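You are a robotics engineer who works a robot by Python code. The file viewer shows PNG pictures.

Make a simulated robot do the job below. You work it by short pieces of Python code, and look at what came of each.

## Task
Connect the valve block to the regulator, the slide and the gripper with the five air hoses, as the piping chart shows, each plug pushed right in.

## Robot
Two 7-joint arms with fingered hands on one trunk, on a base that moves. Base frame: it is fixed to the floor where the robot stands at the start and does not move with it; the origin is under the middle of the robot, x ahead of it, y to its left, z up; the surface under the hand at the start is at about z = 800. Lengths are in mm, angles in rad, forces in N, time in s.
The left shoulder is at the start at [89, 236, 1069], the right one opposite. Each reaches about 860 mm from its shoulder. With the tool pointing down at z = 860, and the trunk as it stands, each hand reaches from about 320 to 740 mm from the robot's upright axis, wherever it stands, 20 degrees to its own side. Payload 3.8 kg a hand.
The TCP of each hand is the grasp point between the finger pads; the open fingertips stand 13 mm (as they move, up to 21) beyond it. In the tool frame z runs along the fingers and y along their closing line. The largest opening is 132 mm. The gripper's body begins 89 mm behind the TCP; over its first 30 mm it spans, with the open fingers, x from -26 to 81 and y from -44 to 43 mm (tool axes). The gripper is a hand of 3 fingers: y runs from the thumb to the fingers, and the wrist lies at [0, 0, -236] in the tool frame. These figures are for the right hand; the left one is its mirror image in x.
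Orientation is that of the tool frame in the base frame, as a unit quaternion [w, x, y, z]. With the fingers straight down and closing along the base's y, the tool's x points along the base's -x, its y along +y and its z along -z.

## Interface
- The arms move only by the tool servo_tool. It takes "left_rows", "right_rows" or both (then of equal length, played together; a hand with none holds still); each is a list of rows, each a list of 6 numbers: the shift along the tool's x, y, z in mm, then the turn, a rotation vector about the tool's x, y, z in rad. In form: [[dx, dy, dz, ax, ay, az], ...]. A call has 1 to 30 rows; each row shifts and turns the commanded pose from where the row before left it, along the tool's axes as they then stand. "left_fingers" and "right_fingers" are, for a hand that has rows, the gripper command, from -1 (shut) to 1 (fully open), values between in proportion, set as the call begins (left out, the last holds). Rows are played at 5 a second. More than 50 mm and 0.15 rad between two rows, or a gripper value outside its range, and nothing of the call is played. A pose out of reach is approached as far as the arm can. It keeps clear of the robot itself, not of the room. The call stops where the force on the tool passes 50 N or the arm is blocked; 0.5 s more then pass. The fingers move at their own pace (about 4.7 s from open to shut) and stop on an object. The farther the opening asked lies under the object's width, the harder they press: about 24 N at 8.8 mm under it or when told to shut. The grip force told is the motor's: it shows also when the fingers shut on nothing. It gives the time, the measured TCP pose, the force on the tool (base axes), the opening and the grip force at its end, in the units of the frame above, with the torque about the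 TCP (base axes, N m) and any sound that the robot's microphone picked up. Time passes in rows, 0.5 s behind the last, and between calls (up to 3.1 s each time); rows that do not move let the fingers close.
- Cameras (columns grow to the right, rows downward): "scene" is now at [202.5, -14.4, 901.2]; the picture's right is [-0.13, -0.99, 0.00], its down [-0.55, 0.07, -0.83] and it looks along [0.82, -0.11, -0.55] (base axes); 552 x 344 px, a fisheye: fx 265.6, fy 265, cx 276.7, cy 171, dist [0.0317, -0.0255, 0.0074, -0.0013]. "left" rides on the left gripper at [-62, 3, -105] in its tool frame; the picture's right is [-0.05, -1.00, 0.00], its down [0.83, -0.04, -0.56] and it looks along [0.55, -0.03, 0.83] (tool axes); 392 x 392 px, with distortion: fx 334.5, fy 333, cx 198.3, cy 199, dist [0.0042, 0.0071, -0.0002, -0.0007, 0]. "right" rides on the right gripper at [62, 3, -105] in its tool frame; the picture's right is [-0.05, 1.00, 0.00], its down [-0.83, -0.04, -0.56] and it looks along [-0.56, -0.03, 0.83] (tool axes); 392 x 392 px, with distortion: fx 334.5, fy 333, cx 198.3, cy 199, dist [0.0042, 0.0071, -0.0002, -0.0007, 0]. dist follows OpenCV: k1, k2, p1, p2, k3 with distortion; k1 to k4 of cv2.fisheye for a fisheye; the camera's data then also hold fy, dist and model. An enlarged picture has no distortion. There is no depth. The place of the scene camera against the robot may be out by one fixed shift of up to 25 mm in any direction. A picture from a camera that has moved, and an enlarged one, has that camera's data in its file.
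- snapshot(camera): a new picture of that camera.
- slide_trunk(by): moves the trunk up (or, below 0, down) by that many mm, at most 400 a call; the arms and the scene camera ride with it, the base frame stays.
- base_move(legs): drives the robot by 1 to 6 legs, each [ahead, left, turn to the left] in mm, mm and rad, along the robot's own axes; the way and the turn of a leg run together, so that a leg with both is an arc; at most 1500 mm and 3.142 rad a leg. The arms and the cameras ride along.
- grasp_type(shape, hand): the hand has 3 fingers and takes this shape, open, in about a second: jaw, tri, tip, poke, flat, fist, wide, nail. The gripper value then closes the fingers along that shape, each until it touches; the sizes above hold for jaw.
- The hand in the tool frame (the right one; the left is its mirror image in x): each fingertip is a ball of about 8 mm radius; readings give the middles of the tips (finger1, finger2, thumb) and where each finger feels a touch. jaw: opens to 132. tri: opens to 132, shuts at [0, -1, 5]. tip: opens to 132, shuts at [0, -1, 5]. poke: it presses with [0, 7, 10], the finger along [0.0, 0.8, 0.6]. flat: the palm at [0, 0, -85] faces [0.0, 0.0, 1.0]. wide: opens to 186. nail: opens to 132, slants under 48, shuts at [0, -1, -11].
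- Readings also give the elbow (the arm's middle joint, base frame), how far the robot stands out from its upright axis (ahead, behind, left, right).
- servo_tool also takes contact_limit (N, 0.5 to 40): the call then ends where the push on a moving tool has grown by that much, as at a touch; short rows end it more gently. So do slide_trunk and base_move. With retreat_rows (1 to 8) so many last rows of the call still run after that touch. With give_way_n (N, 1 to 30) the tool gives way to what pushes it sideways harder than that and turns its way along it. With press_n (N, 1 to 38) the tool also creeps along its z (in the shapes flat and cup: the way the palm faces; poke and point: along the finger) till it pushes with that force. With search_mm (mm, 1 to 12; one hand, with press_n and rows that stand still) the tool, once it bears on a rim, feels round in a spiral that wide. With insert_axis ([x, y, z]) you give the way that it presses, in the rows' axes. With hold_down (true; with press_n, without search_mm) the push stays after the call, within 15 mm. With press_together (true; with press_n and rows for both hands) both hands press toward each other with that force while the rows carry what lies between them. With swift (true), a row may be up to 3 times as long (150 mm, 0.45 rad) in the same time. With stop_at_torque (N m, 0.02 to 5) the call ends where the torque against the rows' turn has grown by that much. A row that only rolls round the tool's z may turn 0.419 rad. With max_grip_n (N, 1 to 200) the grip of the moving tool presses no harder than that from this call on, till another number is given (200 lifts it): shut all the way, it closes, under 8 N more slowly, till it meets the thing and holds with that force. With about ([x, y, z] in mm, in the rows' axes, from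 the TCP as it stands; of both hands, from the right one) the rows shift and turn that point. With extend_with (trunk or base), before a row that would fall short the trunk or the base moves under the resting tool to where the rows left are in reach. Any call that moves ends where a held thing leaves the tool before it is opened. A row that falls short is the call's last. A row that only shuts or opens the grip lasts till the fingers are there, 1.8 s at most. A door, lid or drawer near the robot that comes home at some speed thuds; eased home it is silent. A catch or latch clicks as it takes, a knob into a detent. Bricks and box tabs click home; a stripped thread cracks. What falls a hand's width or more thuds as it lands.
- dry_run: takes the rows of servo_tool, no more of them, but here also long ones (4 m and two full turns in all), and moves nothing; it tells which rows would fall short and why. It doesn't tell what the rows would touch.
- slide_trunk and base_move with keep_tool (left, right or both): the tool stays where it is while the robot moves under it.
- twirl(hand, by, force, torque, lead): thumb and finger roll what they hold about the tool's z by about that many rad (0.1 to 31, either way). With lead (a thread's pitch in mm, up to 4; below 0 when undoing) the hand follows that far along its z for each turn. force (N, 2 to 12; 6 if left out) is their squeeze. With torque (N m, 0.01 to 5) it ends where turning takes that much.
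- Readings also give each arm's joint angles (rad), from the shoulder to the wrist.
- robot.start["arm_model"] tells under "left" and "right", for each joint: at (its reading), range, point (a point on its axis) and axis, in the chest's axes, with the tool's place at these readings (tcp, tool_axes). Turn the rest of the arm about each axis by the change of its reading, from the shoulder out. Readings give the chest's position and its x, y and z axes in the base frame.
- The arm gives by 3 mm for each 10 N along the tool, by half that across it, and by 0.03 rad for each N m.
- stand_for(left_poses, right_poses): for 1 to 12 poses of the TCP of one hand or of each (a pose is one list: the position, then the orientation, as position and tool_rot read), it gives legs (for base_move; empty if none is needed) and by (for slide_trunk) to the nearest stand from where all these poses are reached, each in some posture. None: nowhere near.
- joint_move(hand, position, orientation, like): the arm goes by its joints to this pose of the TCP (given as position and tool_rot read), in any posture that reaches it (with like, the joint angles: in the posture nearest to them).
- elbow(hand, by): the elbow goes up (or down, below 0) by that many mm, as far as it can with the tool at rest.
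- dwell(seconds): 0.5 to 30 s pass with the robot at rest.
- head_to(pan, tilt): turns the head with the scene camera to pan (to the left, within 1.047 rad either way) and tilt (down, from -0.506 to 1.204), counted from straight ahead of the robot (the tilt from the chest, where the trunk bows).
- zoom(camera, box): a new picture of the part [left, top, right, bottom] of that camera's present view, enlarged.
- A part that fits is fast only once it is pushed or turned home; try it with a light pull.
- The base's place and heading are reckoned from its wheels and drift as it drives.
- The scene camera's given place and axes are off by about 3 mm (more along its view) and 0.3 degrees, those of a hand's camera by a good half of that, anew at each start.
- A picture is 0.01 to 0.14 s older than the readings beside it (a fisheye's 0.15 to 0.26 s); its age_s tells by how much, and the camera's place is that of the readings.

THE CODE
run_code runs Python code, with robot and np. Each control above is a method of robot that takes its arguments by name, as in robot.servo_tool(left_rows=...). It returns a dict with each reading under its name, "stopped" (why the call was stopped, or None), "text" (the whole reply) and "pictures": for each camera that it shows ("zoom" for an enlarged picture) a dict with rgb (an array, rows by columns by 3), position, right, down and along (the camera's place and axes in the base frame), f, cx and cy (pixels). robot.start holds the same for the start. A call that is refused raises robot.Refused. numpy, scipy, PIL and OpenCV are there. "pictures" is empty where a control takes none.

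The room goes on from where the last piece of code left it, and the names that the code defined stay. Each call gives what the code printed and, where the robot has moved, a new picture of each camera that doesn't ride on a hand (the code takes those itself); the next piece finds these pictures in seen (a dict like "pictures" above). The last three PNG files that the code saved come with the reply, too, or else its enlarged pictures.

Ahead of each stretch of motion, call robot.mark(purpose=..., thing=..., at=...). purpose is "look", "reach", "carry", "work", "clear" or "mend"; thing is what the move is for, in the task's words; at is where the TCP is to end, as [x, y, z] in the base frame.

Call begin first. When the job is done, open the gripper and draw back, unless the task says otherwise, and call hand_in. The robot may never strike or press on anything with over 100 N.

Request:
begin()

```text
The code runs in /workdir/runs/start0.
clock: 0.0
left_position: [372.0, 232.5, 987.9]
left_tool_rot: [0.0, 0.0, 1.0, 0.0]
left_wrist_force: [0.0, 0.6, 0.1]
left_moment: [0.01, -0.01, -0.01]
left_gripper_width: 132.0
left_gripper_force: 0.2
left_shape: jaw
left_fingertips: [[-12.1, 73.9, 4.6], [11.9, 74.5, 4.6], [-0.4, -75.1, 4.2]]
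left_joint angles: [1.719, 1.436, -0.628, 2.243, -1.152, 1.901, -0.251]
left_elbow: [279.3, 495.3, 1116.6]
right_position: [422.9, -119.0, 1125.1]
right_tool_rot: [0.0, 0.0, 1.0, 0.0]
right_wrist_force: [-0.9, 0.2, -0.1]
right_moment: [0.0, -0.01, 0.0]
right_gripper_width: 132.0
right_gripper_force: 0.0
right_shape: jaw
right_fingertips: [[12.1, 73.7, 5.2], [-12.1, 74.0, 5.1], [0.4, -74.7, 3.6]]
right_joint angles: [2.477, 1.103, -1.182, 1.716, 2.149, -1.93, -0.257]
right_elbow: [327.9, -376.1, 1245.7]
trunk travel left (down, up): [-369.0, 113.0]
robot x, y, heading: [1.3, 2.9, -0.0]
stands out: [468.0, 280.0, 564.0, 445.0]
chest position: [42.6, 0.2, 1068.3]
chest axes: [[0.8879, 0.0, -0.46], [0.0, 1.0, 0.0], [0.46, 0.0, 0.8879]]
head pan, tilt: [-0.131, 0.588]
at 0 s; pictures: scene
```

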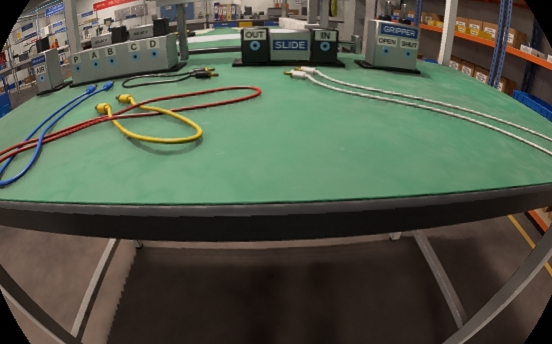

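```python
import numpy as np, json, os
from PIL import Image
print(robot.start.keys())
print(robot.start['arm_model'])
p=robot.start['pictures']['scene']
print({k:v for k,v in p.items() if k!='rgb'})
def save(p,name,scale=1):
    im=Image.fromarray(np.asarray(p['rgb']).astype(np.uint8))
    if scale!=1: im=im.resize((int(im.width*scale),int(im.height*scale)),Image.LANCZOS)
    im.save(name)
save(p,'s.png',2.5)
r=robot.snapshot(camera='left'); print(r['text']); pl=r['pictures']['left']; save(pl,'l.png',2)
r=robot.snapshot(camera='right'); pr=r['pictures']['right']; save(pr,'r.png',2)
print({k:v for k,v in pl.items() if k!='rgb'})
```

```text
dict_keys(['stopped', 'text', 'clock', 'left_position', 'left_tool_rot', 'left_wrist_force', 'left_moment', 'left_gripper_width', 'left_gripper_force', 'left_shape', 'left_fingertips', 'left_joint angles', 'left_elbow', 'right_position', 'right_tool_rot', 'right_wrist_force', 'right_moment', 'right_gripper_width', 'right_gripper_force', 'right_shape', 'right_fingertips', 'right_joint angles', 'right_elbow', 'trunk travel left (down, up)', 'robot x, y, heading', 'stands out', 'chest position', 'chest axes', 'head pan, tilt', 'pictures', 'arm_model'])
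{'left': {'at': [1.71863, 1.43588, -0.62797, 2.24222, -1.15262, 1.90084, -0.25133], 'range': [[-1.15192, 2.96706], [-0.40143, 2.56563], [-2.56563, 2.56563], [0.03491, 2.51327], [-2.86234, 2.86234], [-2.00713, 2.00713], [-3.00197, 3.00197]], 'point': [[20.0, 173.9, 0.0], [40.2, 236.0, 22.4], [80.5, 318.0, 54.0], [186.6, 494.7, 150.5], [209.5, 418.0, 210.0], [221.6, 232.6, 290.2], [246.9, 232.6, 241.4]], 'axis': [[0.0, -0.9553, -0.2955], [-0.1472, -0.2923, 0.9449], [-0.4167, -0.8481, -0.3273], [0.8124, -0.1859, -0.5526], [-0.06, 0.9161, -0.3965], [0.8599, 0.2492, 0.4456], [-0.4602, 0.0004, 0.8878]], 'slides': [False, False, False, False, False, False, False], 'tcp': [330.4, 232.5, 80.4], 'tool_axes': [[-0.8878, -0.0004, -0.4602], [-0.0002, 1.0, -0.0005], [0.4602, -0.0004, -0.8878]]}, 'right': {'at': [2.47592, 1.1034, -1.18159, 1.71566, 2.14763, -1.93033, -0.25691], 'range': [[-1.15192, 2.96706], [-0.40143, 2.56563], [-2.56563, 2.56563], [0.03491, 2.51327], [-2.86234, 2.86234], [-2.00713, 2.00713], [-3.00197, 3.00197]], 'point': [[20.0, -173.9, 0.0], [32.6, -232.1, 34.8], [74.1, -283.0, 105.8], [174.2, -377.0, 287.4], [192.0, -302.7, 351.4], [202.0, -119.6, 437.0], [227.4, -119.5, 388.1]], 'axis': [[0.0, -0.9553, 0.2955], [0.7865, -0.1825, -0.59], [0.4288, -0.5262, 0.7343], [-0.8963, -0.1463, 0.4186], [0.0498, 0.9049, 0.4228], [0.8582, -0.2553, 0.4454], [0.4607, 0.0004, -0.8875]], 'slides': [False, False, False, False, False, False, False], 'tcp': [310.9, -119.5, 227.2], 'tool_axes': [[-0.8875, 0.0013, -0.4607], [0.0009, 1.0, 0.001], [0.4607, 0.0004, -0.8875]]}}
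{'position': array([202.5, -14.4, 901.2]), 'right': array([-0.1312, -0.9914,  0.    ]), 'down': array([-0.5501,  0.0728, -0.8319]), 'along': array([ 0.8247, -0.1091, -0.5549]), 'f': 265.6, 'cx': 276.7, 'cy': 171.0, 'fy': 265.0, 'dist': array([ 0.0317, -0.0255,  0.0074, -0.0013]), 'model': 'fisheye', 'age_s': 0.182}
taken
{'position': array([ 435. ,  236.6, 1091.7]), 'right': array([ 5.280e-02, -9.986e-01,  8.000e-04]), 'down': array([-0.8309, -0.0434,  0.5547]), 'along': array([-0.5539, -0.0299, -0.832 ]), 'f': 334.5, 'cx': 198.3, 'cy': 199.0, 'fy': 333.0, 'dist': array([ 0.0042,  0.0071, -0.0002, -0.0007,  0.    ]), 'model': 'radial', 'age_s': 0.134}
at 0 s; pictures: s.png, l.png, r.png
```

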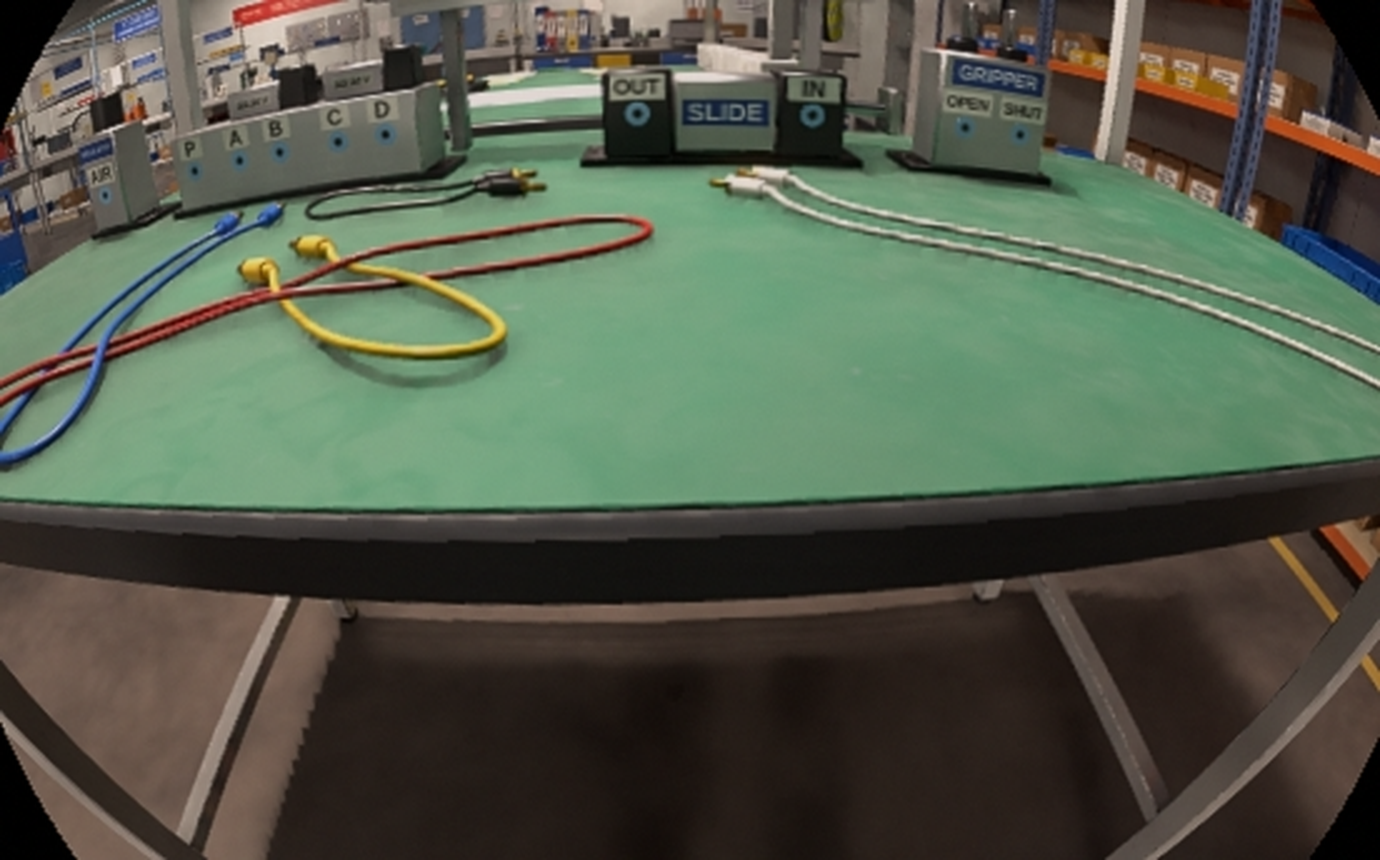

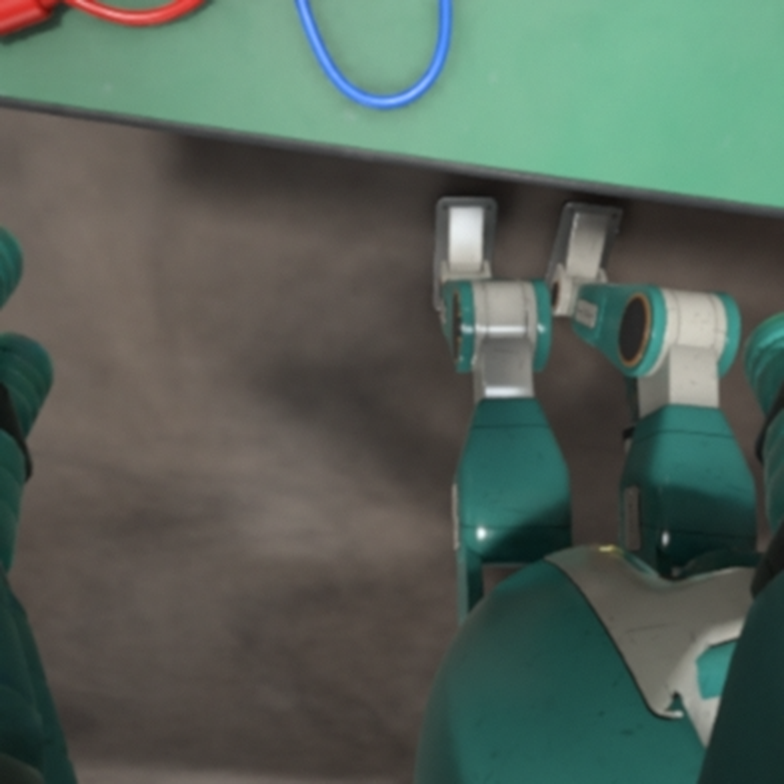

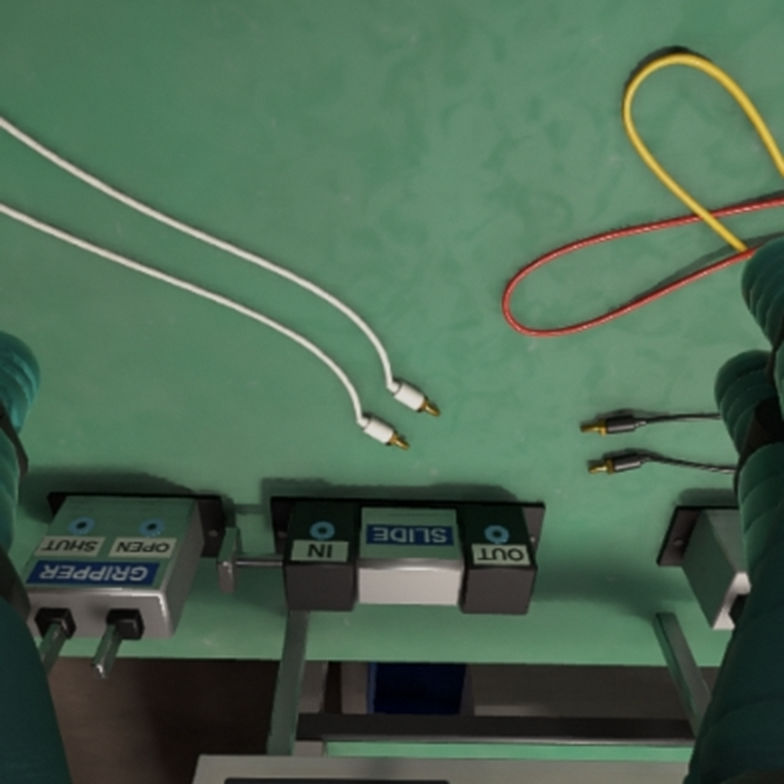

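```python
pl0,pr0,ps0=pl,pr,p
robot.mark(purpose='look',thing='piping chart',at=[372.0,232.5,987.9])
r=robot.head_to(pan=0.1,tilt=0.1)
print(r['text'])
ps=robot.snapshot(camera='scene')['pictures']['scene']; save(ps,'s.png',2.5)
print({k:v for k,v in ps.items() if k!='rgb'})
```

```text
clock: 1.3
left_position: [372.0, 232.5, 987.9]
left_tool_rot: [0.0, 0.0, 1.0, 0.0]
left_wrist_force: [1.3, 0.2, -0.5]
left_moment: [-0.01, -0.02, 0.03]
left_gripper_width: 132.0
left_gripper_force: 0.1
left_shape: jaw
left_fingertips: [[-12.1, 73.9, 4.6], [11.9, 74.5, 4.6], [-0.4, -75.1, 4.2]]
left_joint angles: [1.719, 1.436, -0.628, 2.243, -1.152, 1.901, -0.251]
left_elbow: [279.3, 495.3, 1116.6]
right_position: [422.9, -119.0, 1125.1]
right_tool_rot: [0.0, 0.0, 1.0, 0.0]
right_wrist_force: [1.0, -0.9, -0.2]
right_moment: [0.04, -0.02, 0.04]
right_gripper_width: 132.0
right_gripper_force: 0.1
right_shape: jaw
right_fingertips: [[12.1, 73.7, 5.2], [-12.1, 74.0, 5.1], [0.4, -74.7, 3.6]]
right_joint angles: [2.477, 1.103, -1.182, 1.716, 2.149, -1.93, -0.257]
right_elbow: [327.9, -376.1, 1245.7]
trunk travel left (down, up): [-369.0, 113.0]
robot x, y, heading: [1.3, 2.9, -0.0]
stands out: [468.0, 280.0, 564.0, 445.0]
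chest position: [42.6, 0.2, 1068.3]
chest axes: [[0.8879, 0.0, -0.46], [0.0, 1.0, 0.0], [0.46, 0.0, 0.8879]]
head pan, tilt: [0.098, 0.103]
{'position': array([210.3,  11.5, 957.4]), 'right': array([ 0.0982, -0.9952,  0.    ]), 'down': array([-0.1014, -0.01  , -0.9948]), 'along': array([ 0.99  ,  0.0977, -0.1019]), 'f': 265.6, 'cx': 276.7, 'cy': 171.0, 'fy': 265.0, 'dist': array([ 0.0317, -0.0255,  0.0074, -0.0013]), 'model': 'fisheye', 'age_s': 0.176}
at 1 s; pictures: scene, s.png
```

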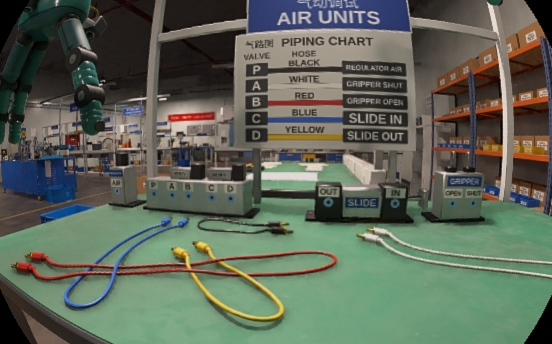

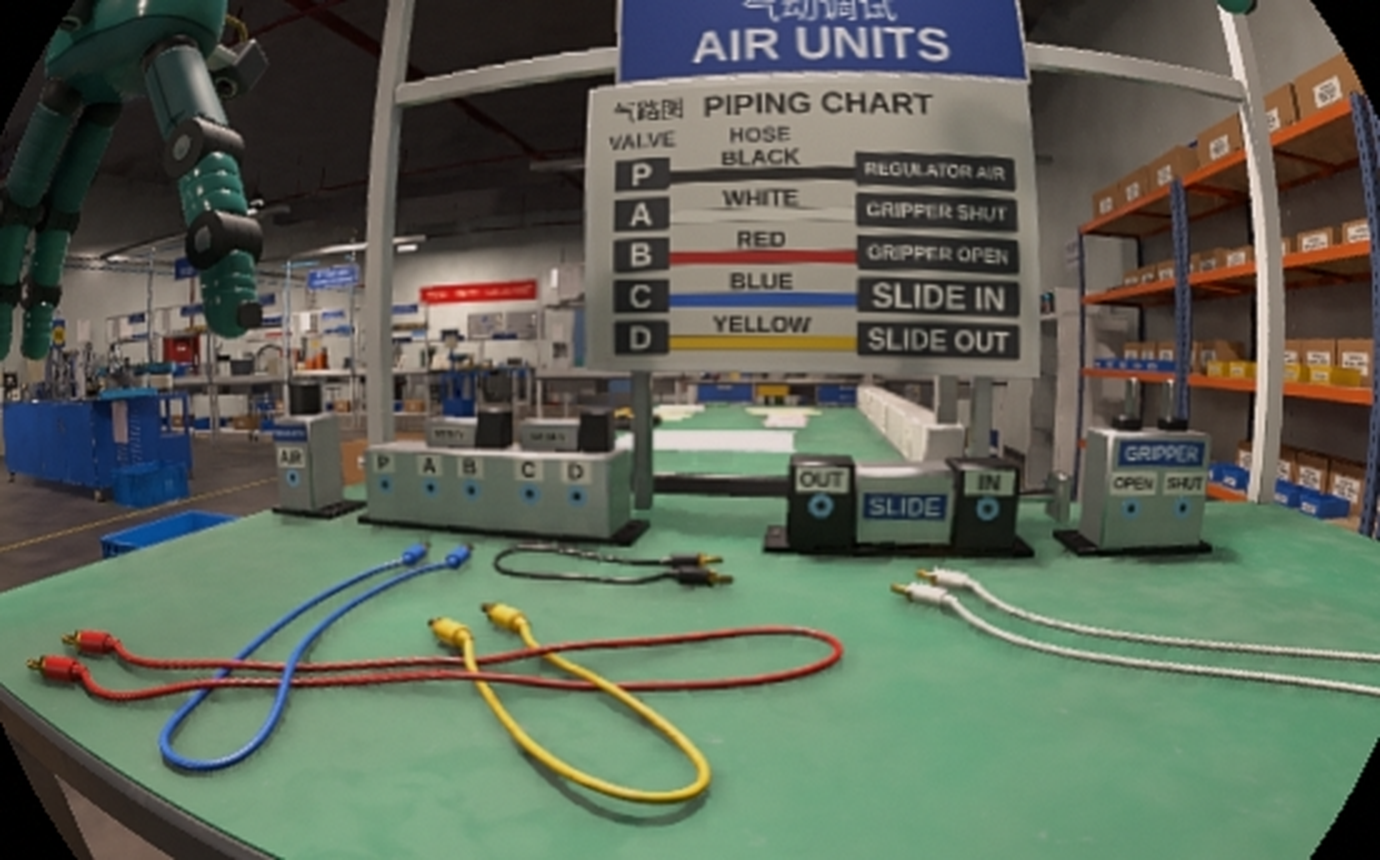

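```python
ps1=ps
def zoom(cam,box,name=None,scale=1):
    z=robot.zoom(camera=cam,box=[int(b) for b in box])['pictures']['zoom']
    if name: save(z,name,scale)
    return z
z=zoom('scene',[225,20,425,160],'a.png')
print(z['rgb'].shape,{k:v for k,v in z.items() if k!='rgb'})
zv=zoom('scene',[100,140,270,246],'b.png')
zs=zoom('scene',[300,140,490,258],'c.png')
```

```text
(552, 552, 3) {'position': array([210.3,  11.5, 957.4]), 'right': array([ 0.0982, -0.9952,  0.    ]), 'down': array([-0.1014, -0.01  , -0.9948]), 'along': array([ 0.99  ,  0.0977, -0.1019]), 'f': 597.1, 'cx': 131.0, 'cy': 503.0, 'age_s': 0.176}
at 1 s; pictures: a.png, b.png, c.png
```

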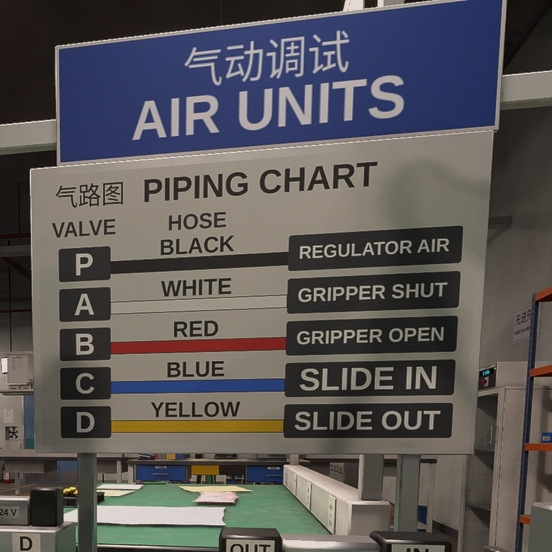

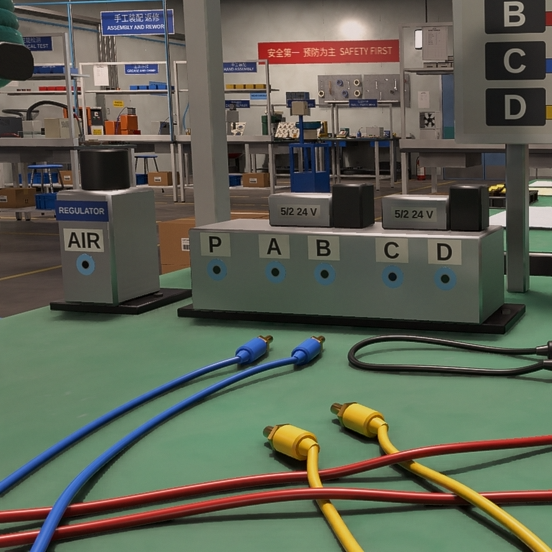

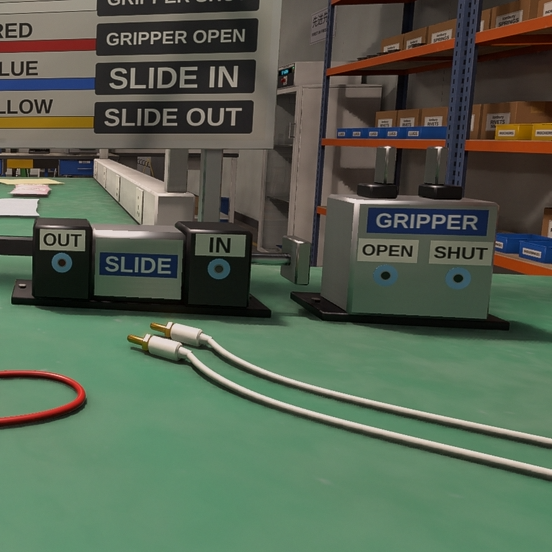

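```python
import cv2
from scipy.spatial.transform import Rotation as Rot
def ray(p,u,v):
    f=p['f'];fy=p.get('fy',f)
    K=np.array([[f,0,p['cx']],[0,fy,p['cy']],[0,0,1.]])
    m=p.get('model')
    pt=np.array([[[u,v]]],float)
    if m=='fisheye': x,y=cv2.fisheye.undistortPoints(pt,K,np.array(p['dist'],float))[0,0]
    elif m=='radial': x,y=cv2.undistortPoints(pt,K,np.array(p['dist'],float))[0,0]
    else: x,y=(u-p['cx'])/f,(v-p['cy'])/fy
    d=x*np.array(p['right'])+y*np.array(p['down'])+np.array(p['along'])
    return np.array(p['position'],float),d/np.linalg.norm(d)
def proj(p,X):
    X=np.atleast_2d(np.array(X,float))-np.array(p['position'])
    c=np.stack([X@np.array(p['right']),X@np.array(p['down']),X@np.array(p['along'])],1)
    f=p['f'];fy=p.get('fy',f)
    K=np.array([[f,0,p['cx']],[0,fy,p['cy']],[0,0,1.]])
    m=p.get('model')
    if m=='fisheye': uv=cv2.fisheye.projectPoints(c[None],np.zeros(3),np.zeros(3),K,np.array(p['dist'],float))[0].reshape(-1,2)
    elif m=='radial': uv=cv2.projectPoints(c,np.zeros(3),np.zeros(3),K,np.array(p['dist'],float))[0].reshape(-1,2)
    else: uv=np.stack([f*c[:,0]/c[:,2]+p['cx'],fy*c[:,1]/c[:,2]+p['cy']],1)
    return uv if len(uv)>1 else uv[0]
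def onz(p,u,v,z):
    o,d=ray(p,u,v); return o+d*(z-o[2])/d[2]
def tri(obs):
    A=np.zeros((3,3));b=np.zeros(3);rs=[]
    for p,u,v in obs:
        o,d=ray(p,u,v);M=np.eye(3)-np.outer(d,d);A+=M;b+=M@o;rs.append((o,M))
    X=np.linalg.solve(A,b)
    return X,[round(float(np.linalg.norm(M@(X-o))),2) for o,M in rs]
def montage(ps,name,cols=2,scale=1):
    ims=[np.asarray(p['rgb']).astype(np.uint8) if isinstance(p,dict) else p for p in ps]
    h=max(i.shape[0] for i in ims);w=max(i.shape[1] for i in ims)
    rows=(len(ims)+cols-1)//cols
    M=np.zeros((rows*h,cols*w,3),np.uint8)
    for k,i in enumerate(ims): M[(k//cols)*h:(k//cols)*h+i.shape[0],(k%cols)*w:(k%cols)*w+i.shape[1]]=i
    im=Image.fromarray(M)
    if scale!=1: im=im.resize((int(im.width*scale),int(im.height*scale)),Image.LANCZOS)
    im.save(name)
np.set_printoptions(precision=2,suppress=True,linewidth=160)
Z={}
Z['red']=zoom('scene',[5,235,65,295]); Z['blue']=zoom('scene',[150,200,200,250]); Z['yel']=zoom('scene',[165,230,225,290]); Z['blk']=zoom('scene',[250,205,300,255])
montage([Z['red'],Z['blue'],Z['yel'],Z['blk']],'a.png')
Z['wh']=zoom('scene',[350,210,400,260]); Z['cross']=zoom('scene',[60,240,140,320]); Z['port']=zoom('scene',[305,175,355,225]); Z['yl']=zoom('scene',[180,235,290,340])
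montage([Z['wh'],Z['cross'],Z['port'],Z['yl']],'b.png')
Z['r_wh']=zoom('right',[165,175,230,240]);Z['r_bk']=zoom('right',[280,190,345,255]);Z['r_sl']=zoom('right',[130,200,280,350]);Z['r_gr']=zoom('right',[0,220,130,350])
montage([Z['r_wh'],Z['r_bk'],Z['r_sl'],Z['r_gr']],'c.png',scale=1.5)
print(Z['r_wh']['rgb'].shape)
```

```text
(392, 392, 3)
at 1 s; pictures: a.png, b.png, c.png
```

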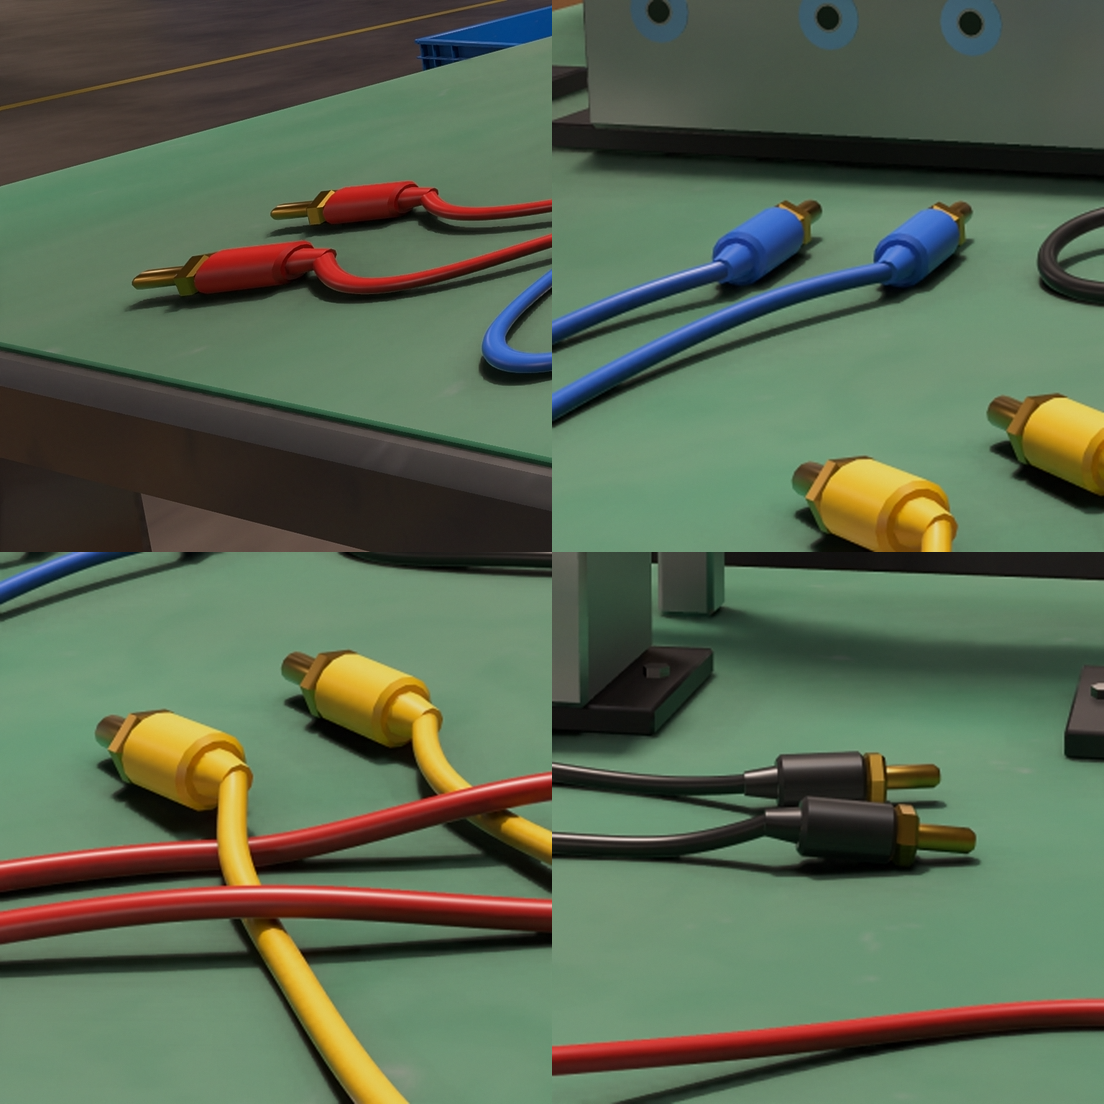

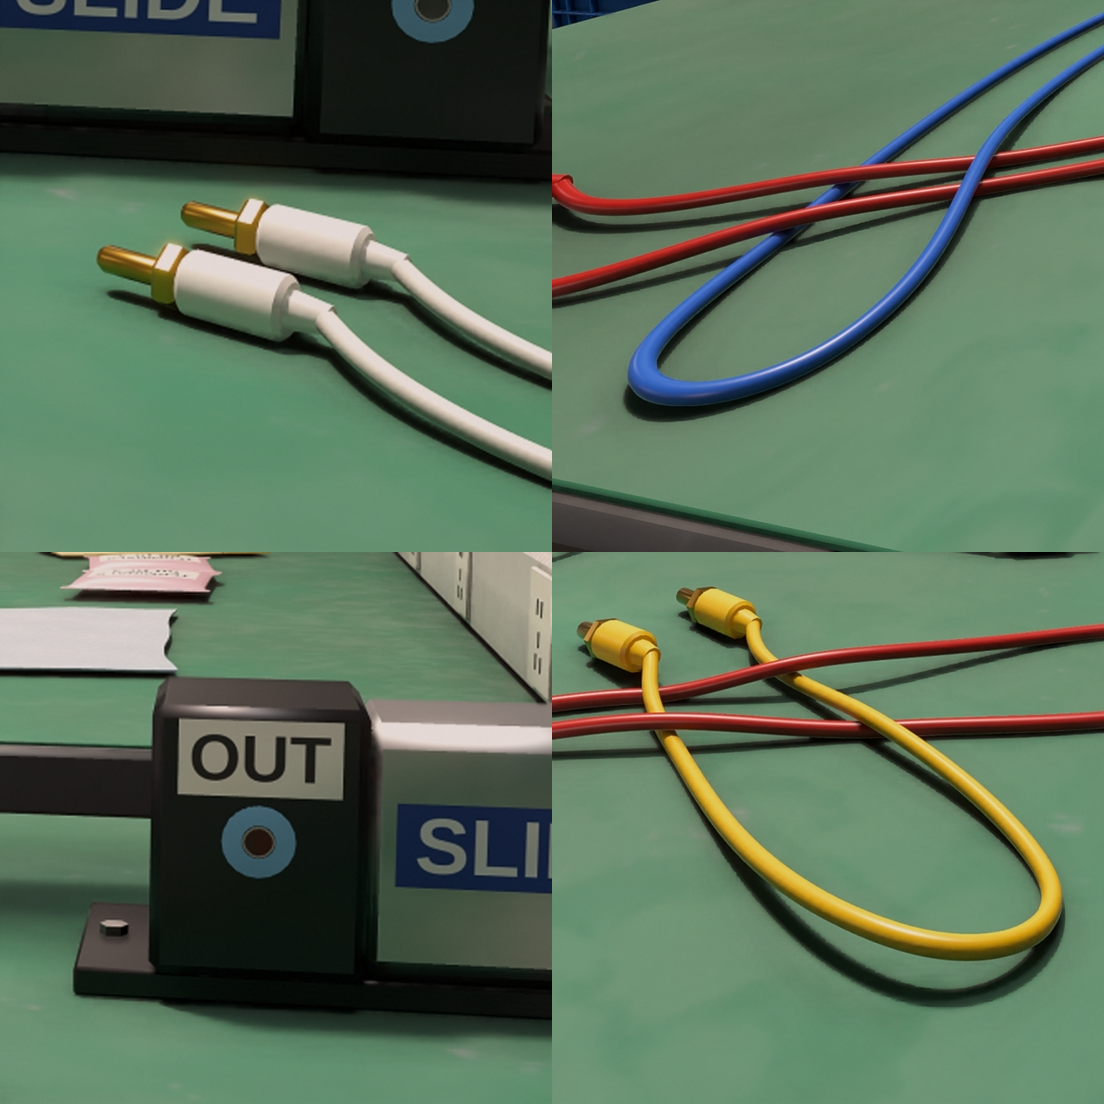

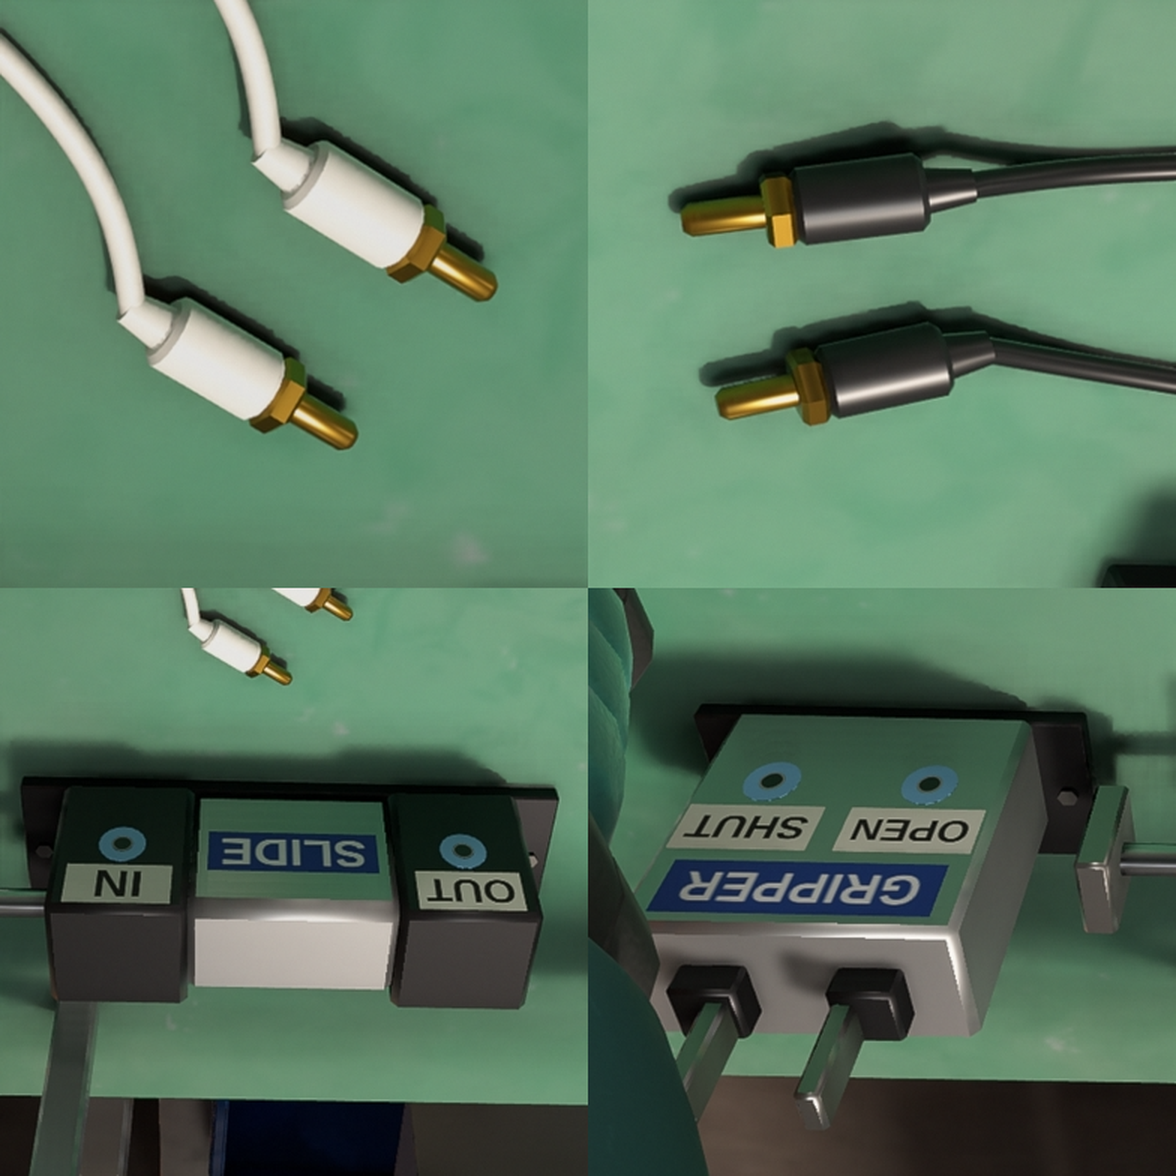

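```python
from scipy import ndimage as ndi
def ringcenter(z,guess=None,dbg=False):
    im=np.asarray(z['rgb']).astype(float)
    sc=(im[...,2]-im[...,0])/(im.sum(2)+30)
    sc=ndi.gaussian_filter(sc,1.0)
    gb=ndi.gaussian_filter(im[...,2]-im[...,1],1.0)
    m=(sc>0.075)&(gb>-8)
    lab,n=ndi.label(m)
    if guess is None: guess=np.array(im.shape[1::-1])/2
    best=None
    for i in range(1,n+1):
        mm=lab==i
        if mm.sum()<60: continue
        ff=ndi.binary_fill_holes(mm)
        if ff.sum()-mm.sum()<0.05*mm.sum(): continue
        cs,_=cv2.findContours(ff.astype(np.uint8),cv2.RETR_EXTERNAL,cv2.CHAIN_APPROX_NONE)
        e=cv2.fitEllipse(max(cs,key=len))
        d=np.linalg.norm(np.array(e[0])-guess)
        if best is None or d<best[0]: best=(d,e)
    return None if best is None else best[1]
spx={'AIR':(117,191),'P':(154,193.5),'A':(172,195),'B':(188.5,196),'C':(212,197.5),'D':(230.5,198.5),'OUT':(328,202),'IN':(395,203.5),'OPEN':(452.5,203),'SHUT':(473,203)}
S1={};ims=[]
for k,(u,v) in spx.items():
    z=zoom('scene',[u-16,v-16,u+16,v+16]); e=ringcenter(z); S1[k]=(z,)+tuple(e[0]) if e else None
    print(k,e,z['f'])
    im=np.array(z['rgb']).astype(np.uint8).copy()
    if e: cv2.ellipse(im,e,(255,0,0),1)
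    ims.append(cv2.resize(im,(276,276)))
montage(ims,'a.png',cols=5)
rpx={'OUT':(248,267),'IN':(161,265),'OPEN':(76,263.5),'SHUT':(40.5,262.5)}
R1={};ims=[]
for k,(u,v) in rpx.items():
    z=zoom('right',[u-20,v-20,u+20,v+20]); e=ringcenter(z); R1[k]=(z,)+tuple(e[0]) if e else None
    print(k,e,z['f'])
    im=np.array(z['rgb']).astype(np.uint8).copy()
    if e: cv2.ellipse(im,e,(255,0,0),1)
    ims.append(im)
montage(ims,'b.png',cols=4)
for k in rpx:
    if R1[k] and S1[k]: print(k,tri([S1[k],R1[k]]))
```

```text
AIR ((286.4707336425781, 271.5020446777344), (50.7594108581543, 60.42860412597656), 159.3343505859375) 2059.2
P ((282.442626953125, 280.12286376953125), (55.494144439697266, 62.790382385253906), 157.75335693359375) 2059.2
A ((284.461669921875, 274.4647216796875), (57.5136604309082, 64.13316345214844), 155.7932891845703) 2059.2
B ((285.3911437988281, 275.1560974121094), (59.396549224853516, 65.14295196533203), 153.88613891601562) 2059.2
C ((278.6585693359375, 278.75225830078125), (61.49180221557617, 65.9762954711914), 149.92779541015625) 2059.2
D ((283.8050842285156, 278.7375183105469), (62.6026496887207, 66.76246643066406), 149.32852172851562) 2059.2
OUT ((277.82012939453125, 276.6858825683594), (73.16259765625, 76.25482177734375), 106.6802978515625) 2059.2
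IN ((270.703125, 276.0662841796875), (76.46440124511719, 83.27172088623047), 90.23994445800781) 2059.2
OPEN ((268.0617980957031, 273.37823486328125), (77.34324645996094, 89.35478973388672), 85.41739654541016) 2059.2
SHUT ((257.70953369140625, 268.4633483886719), (79.18197631835938, 93.47624969482422), 84.5373764038086) 2059.2
OUT ((198.87200927734375, 197.4171600341797), (84.87580871582031, 120.1912612915039), 102.48676300048828) 3267.7
IN ((196.8654022216797, 199.09507751464844), (86.04154968261719, 119.51158905029297), 85.39130401611328) 3267.7
OPEN ((193.9532470703125, 201.38787841796875), (79.41323852539062, 126.01348114013672), 73.85425567626953) 3267.7
SHUT ((201.64111328125, 204.4290771484375), (76.76126861572266, 131.2361297607422), 71.61865997314453) 3267.7
OUT (array([771.5 , -49.07, 831.37]), [4.02, 4.02])
IN (array([ 758.55, -194.76,  831.95]), [3.39, 3.39])
OPEN (array([ 746.09, -334.8 ,  832.43]), [2.85, 2.85])
SHUT (array([ 740.97, -391.71,  832.62]), [2.68, 2.68])
at 1 s; pictures: a.png, b.png
```

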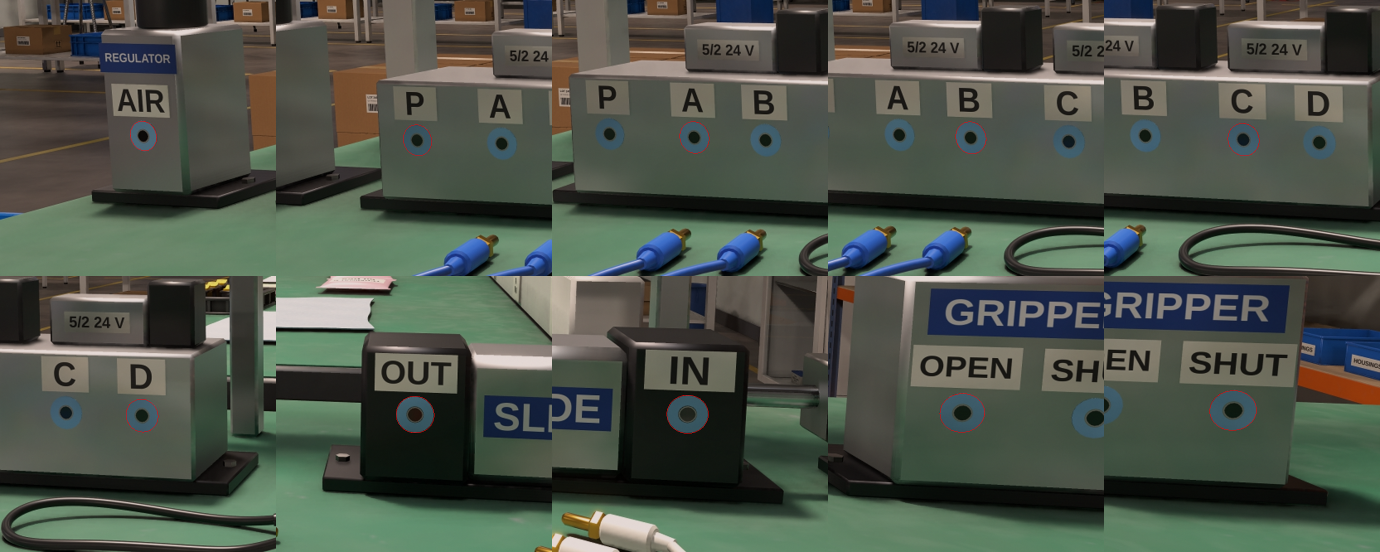

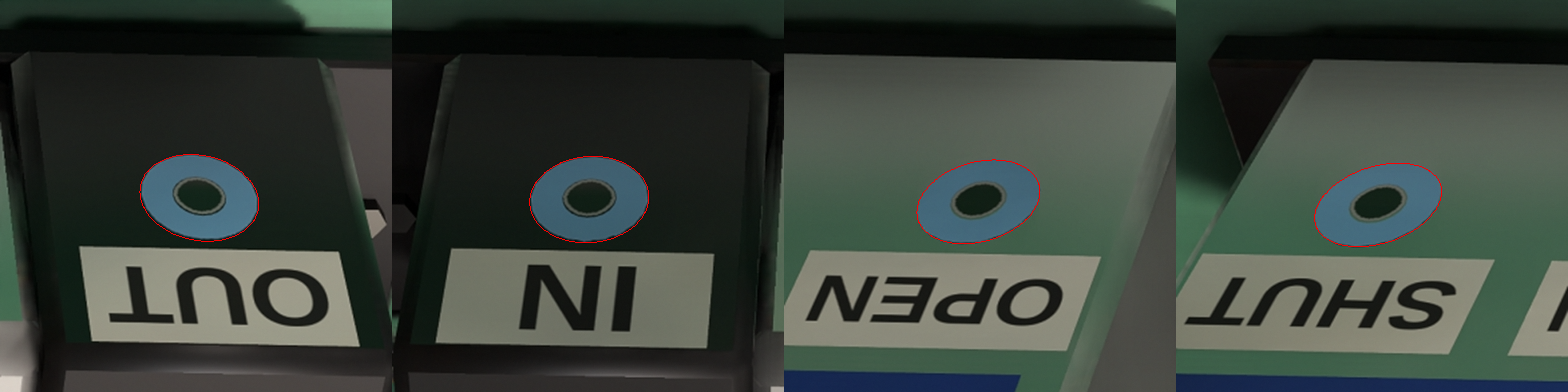

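```python
from scipy.optimize import least_squares
Z['l_red']=zoom('left',[0,0,110,110]); Z['l_blue']=zoom('left',[130,0,240,110])
montage([Z['l_red'],Z['l_blue']],'a.png',scale=1.5)
corr=[[S1[k],R1[k]] for k in rpx]
corr+=[[(Z['wh'],100,256),(Z['r_wh'],492/1.5,290/1.5)],[(Z['wh'],184,211),(Z['r_wh'],352/1.5,438/1.5)],
[(Z['wh'],328,318),(Z['r_wh'],263/1.5,152/1.5)],[(Z['wh'],405,267),(Z['r_wh'],129/1.5,309/1.5)],
[(Z['blk'],422,286),(Z['r_bk'],94/1.5,219/1.5)],[(Z['blk'],387,223),(Z['r_bk'],129/1.5,403/1.5)],
[(Z['blk'],215,271),(Z['r_bk'],389/1.5,185/1.5)],[(Z['blk'],193,231),(Z['r_bk'],406/1.5,349/1.5)]]
def sh(p,d):
    q=dict(p);q['position']=np.array(p['position'])+d;return q
def res(x,zp):
    out=[]
    for i,(a,b) in enumerate(corr):
        A=(sh(a[0],x),)+a[1:]
        X,_=tri([A,b])
        for p_,u,v in (A,b):
            o,d=ray(p_,u,v); out+=list(np.cross(d,X-o))
        if i>=4: out.append(X[2]-zp)
    return np.array(out)
for zp in (795,800,805,809,815):
    s=least_squares(res,np.zeros(3),args=(zp,)); print(zp,s.x,s.cost)
    if zp==809:
        d809=s.x
        for a,b in corr: print(tri([(sh(a[0],s.x),)+a[1:],b]))
# stereo from the two head poses
for k,(u,v) in {'OUT':(637,113),'IN':(812,115),'OPEN':(964,127),'SHUT':(1020,134),'D':(385,135),'C':(338,142),'B':(279.5,153),'A':(239,160.5),'P':(195,171)}.items():
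    print(k,tri([S1[k],(ps0,(u+.5)/2.5-.5,(v+.5)/2.5-.5)]))
Z['lh']=zoom('scene',[50,30,130,140],'b.png',1.5)
```

```text
795 [ 2.9  -8.58 -0.14] 8.401840433323686
800 [ 4.6  -9.94  3.  ] 8.210852345885474
805 [  6.29 -11.3    6.15] 8.02206002853001
809 [  7.64 -12.39   8.67] 7.872607129296664
(array([753.73, -55.27, 847.01]), [0.21, 0.21])
(array([ 741.7 , -194.58,  847.1 ]), [0.03, 0.03])
(array([ 730.38, -328.94,  847.05]), [0.07, 0.07])
(array([ 725.74, -383.68,  847.05]), [0.14, 0.14])
(array([659.57, -98.02, 809.05]), [0.07, 0.07])
(array([ 690.11, -123.28,  809.43]), [0.08, 0.08])
(array([ 629.57, -135.83,  808.64]), [0.28, 0.28])
(array([ 660.11, -160.97,  808.84]), [0.47, 0.47])
(array([681.25,  13.73, 806.83]), [0.26, 0.26])
(array([722.01,  23.79, 808.78]), [0.4, 0.4])
(array([672.64,  61.43, 811.98]), [0.38, 0.38])
(array([712.17,  71.96, 808.49]), [0.01, 0.01])
815 [  9.67 -14.02  12.44] 7.6510627047447475
OUT (array([740.07, -41.95, 839.7 ]), [0.13, 0.13])
IN (array([ 731.65, -181.09,  838.92]), [0.19, 0.19])
OPEN (array([ 718.29, -313.29,  839.32]), [0.32, 0.32])
SHUT (array([ 715.51, -369.35,  839.06]), [0.16, 0.16])
D (array([761.72, 167.05, 838.71]), [0.31, 0.31])
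C (array([764.81, 211.5 , 838.91]), [0.13, 0.13])
B (array([772.  , 272.46, 838.36]), [0.26, 0.26])
A (array([768.23, 313.42, 839.99]), [0.22, 0.22])
P (array([778.29, 370.88, 839.01]), [0.11, 0.11])
at 1 s; pictures: a.png, b.png
```

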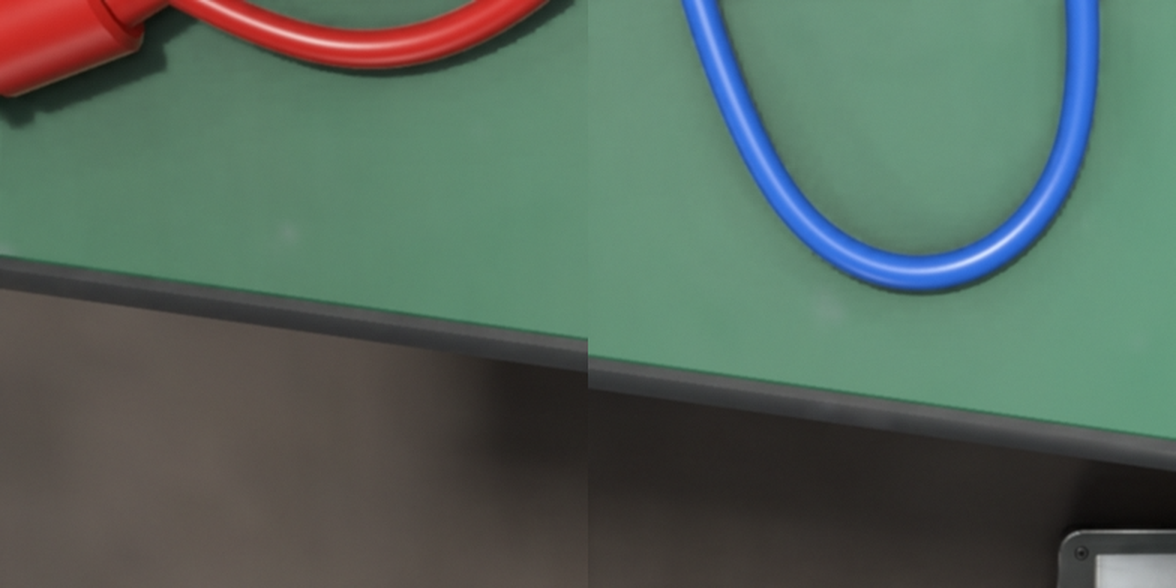

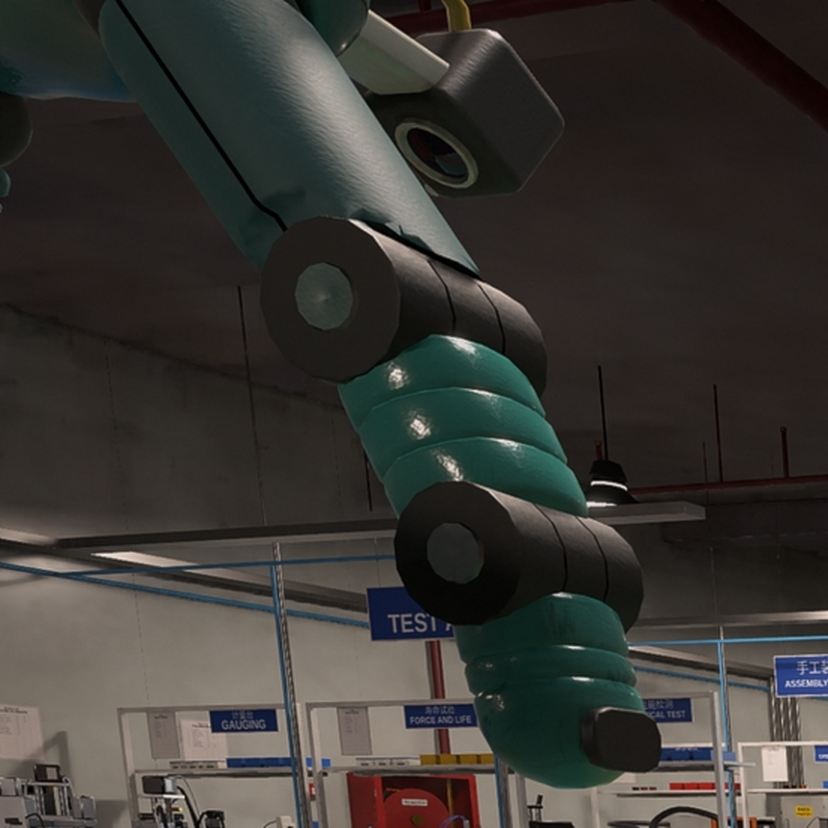

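```python
SD=d809.copy()
print(proj(sh(Z['lh'],SD),[372.4,157.4,983.7])*1.5)
def topview(p,z=803,xr=(300,850),yr=(-650,600),s=1.0,name=None,grid=True):
    xs=np.arange(xr[1],xr[0],-1/s);ys=np.arange(yr[1],yr[0],-1/s)
    Xg,Yg=np.meshgrid(xs,ys,indexing='ij')
    P=np.stack([Xg.ravel(),Yg.ravel(),np.full(Xg.size,z)],1)
    out=np.zeros(Xg.shape+(3,),np.uint8)
    for q in (p if isinstance(p,list) else [p]):
        uv=proj(q,P).reshape(Xg.shape+(2,)).astype(np.float32)
        fr=((P-q['position'])@q['along']>1).reshape(Xg.shape)
        im=np.asarray(q['rgb']).astype(np.uint8)
        o=cv2.remap(im,uv[...,0],uv[...,1],cv2.INTER_LINEAR)
        ok=fr&(uv[...,0]>=0)&(uv[...,0]<=im.shape[1]-1)&(uv[...,1]>=0)&(uv[...,1]<=im.shape[0]-1)
        out[ok]=o[ok]
    if grid:
        st=100 if s<2.5 else 20
        for x in range(int(np.ceil(xr[0]/st))*st,int(xr[1]),st):
            for y in range(int(np.ceil(yr[0]/st))*st,int(yr[1]),st):
                cv2.drawMarker(out,(int(round((yr[1]-y)*s)),int(round((xr[1]-x)*s))),(255,255,255),cv2.MARKER_CROSS,5,1)
            cv2.putText(out,str(x),(2,int((xr[1]-x)*s)+4),0,0.4,(255,255,0),1)
        for y in range(int(np.ceil(yr[0]/st))*st,int(yr[1]),st): cv2.putText(out,str(y),(int((yr[1]-y)*s)-12,12),0,0.4,(255,255,0),1)
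    if name: Image.fromarray(out).save(name)
    return out
tiles=[sh(zoom('scene',b),SD) for b in ([0,190,150,340],[120,190,270,340],[240,190,390,340],[390,180,550,340])]
topview([sh(ps0,SD),sh(ps1,SD)]+tiles,name='a.png',yr=(-750,600))
def S(k,u,v,z=809): return onz(sh(Z[k],SD),u,v,z)
PL={}
PL['red_far']=(S('red',272,212),S('red',430,197)); PL['red_near']=(S('red',134,282),S('red',324,257))
PL['blue_L']=(S('blue',814-552,208),S('blue',724-552,269)); PL['blue_R']=(S('blue',963-552,209),S('blue',887-552,271))
PL['yel_L']=(S('yel',108,728-552),S('yel',234,777-552)); PL['yel_R']=(S('yel',292,665-552),S('yel',426,719-552))
PL['blk_near']=(S('blk',422,286),S('blk',215,271)); PL['blk_far']=(S('blk',387,223),S('blk',193,231))
PL['wh_near']=(S('wh',100,256),S('wh',328,318)); PL['wh_far']=(S('wh',184,211),S('wh',405,267))
for k,(t,b) in PL.items(): print(k,t,b,round(np.linalg.norm(t-b),1),round(np.degrees(np.arctan2(*(t-b)[1::-1])),1))
PORT={k:onz(sh(v[0],SD),v[1],v[2],847.05) for k,v in S1.items()}
for k in PORT: print(k,PORT[k])
# plug dimensions from the far black plug
q=Z['r_bk']
def Q(u,v): return onz(q,(u-588)/1.5,v/1.5,809)
t=Q(717,403)
for n,(u,v) in {'hexfront':(796,388),'hexback':(820,383),'bodyrear':(948,358),'bootend':(994,349)}.items(): print(n,np.linalg.norm(Q(u,v)-t))
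dist=(t-q['position'])@q['along']; print('mm/px',dist/q['f']/1.5, 'body',78*dist/q['f']/1.5,'pin',32*dist/q['f']/1.5,'hose',25*dist/q['f']/1.5)
print('ring',120*((PORT['IN']-q['position'])@q['along'])/3267.7)
```

```text
[538.   728.47]
red_far [433.14 410.87 809.  ] [448.55 362.38 809.  ] 50.9 107.6
red_near [394.08 395.42 809.  ] [411.53 350.59 809.  ] 48.1 111.3
blue_L [721.97 277.78 809.  ] [671.84 273.31 809.  ] 50.3 5.1
blue_R [724.95 238.34 809.  ] [674.23 233.83 809.  ] 50.9 5.1
yel_L [561.42 192.87 809.  ] [543.54 159.34 809.  ] 38.0 61.9
yel_R [594.81 171.13 809.  ] [571.41 133.92 809.  ] 44.0 57.8
blk_near [675.24  13.78 809.  ] [680.99  62.21 809.  ] 48.8 -96.8
blk_far [721.81  24.15 809.  ] [710.55  71.71 809.  ] 48.9 -76.7
wh_near [659.63 -98.1  809.  ] [ 628.37 -135.73  809.  ] 48.9 50.3
wh_far [ 691.48 -123.56  809.  ] [ 659.22 -161.13  809.  ] 49.5 49.4
AIR [799.95 491.2  847.05]
P [788.69 360.37 847.05]
A [783.94 305.16 847.05]
B [780.05 259.99 847.05]
C [775.18 199.97 847.05]
D [771.52 154.97 847.05]
OUT [753.89 -55.08 847.05]
IN [ 741.96 -194.64  847.05]
OPEN [ 730.44 -328.9   847.05]
SHUT [ 725.82 -383.56  847.05]
hexfront 14.220383062893529
hexback 18.528753436745877
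bodyrear 41.31826698868326
bootend 49.44430554438476
mm/px 0.18204413858950044 body 14.199442809981036 pin 5.825412434864014 hose 4.551103464737511
ring 19.59779681853691
at 1 s; pictures: a.png
```

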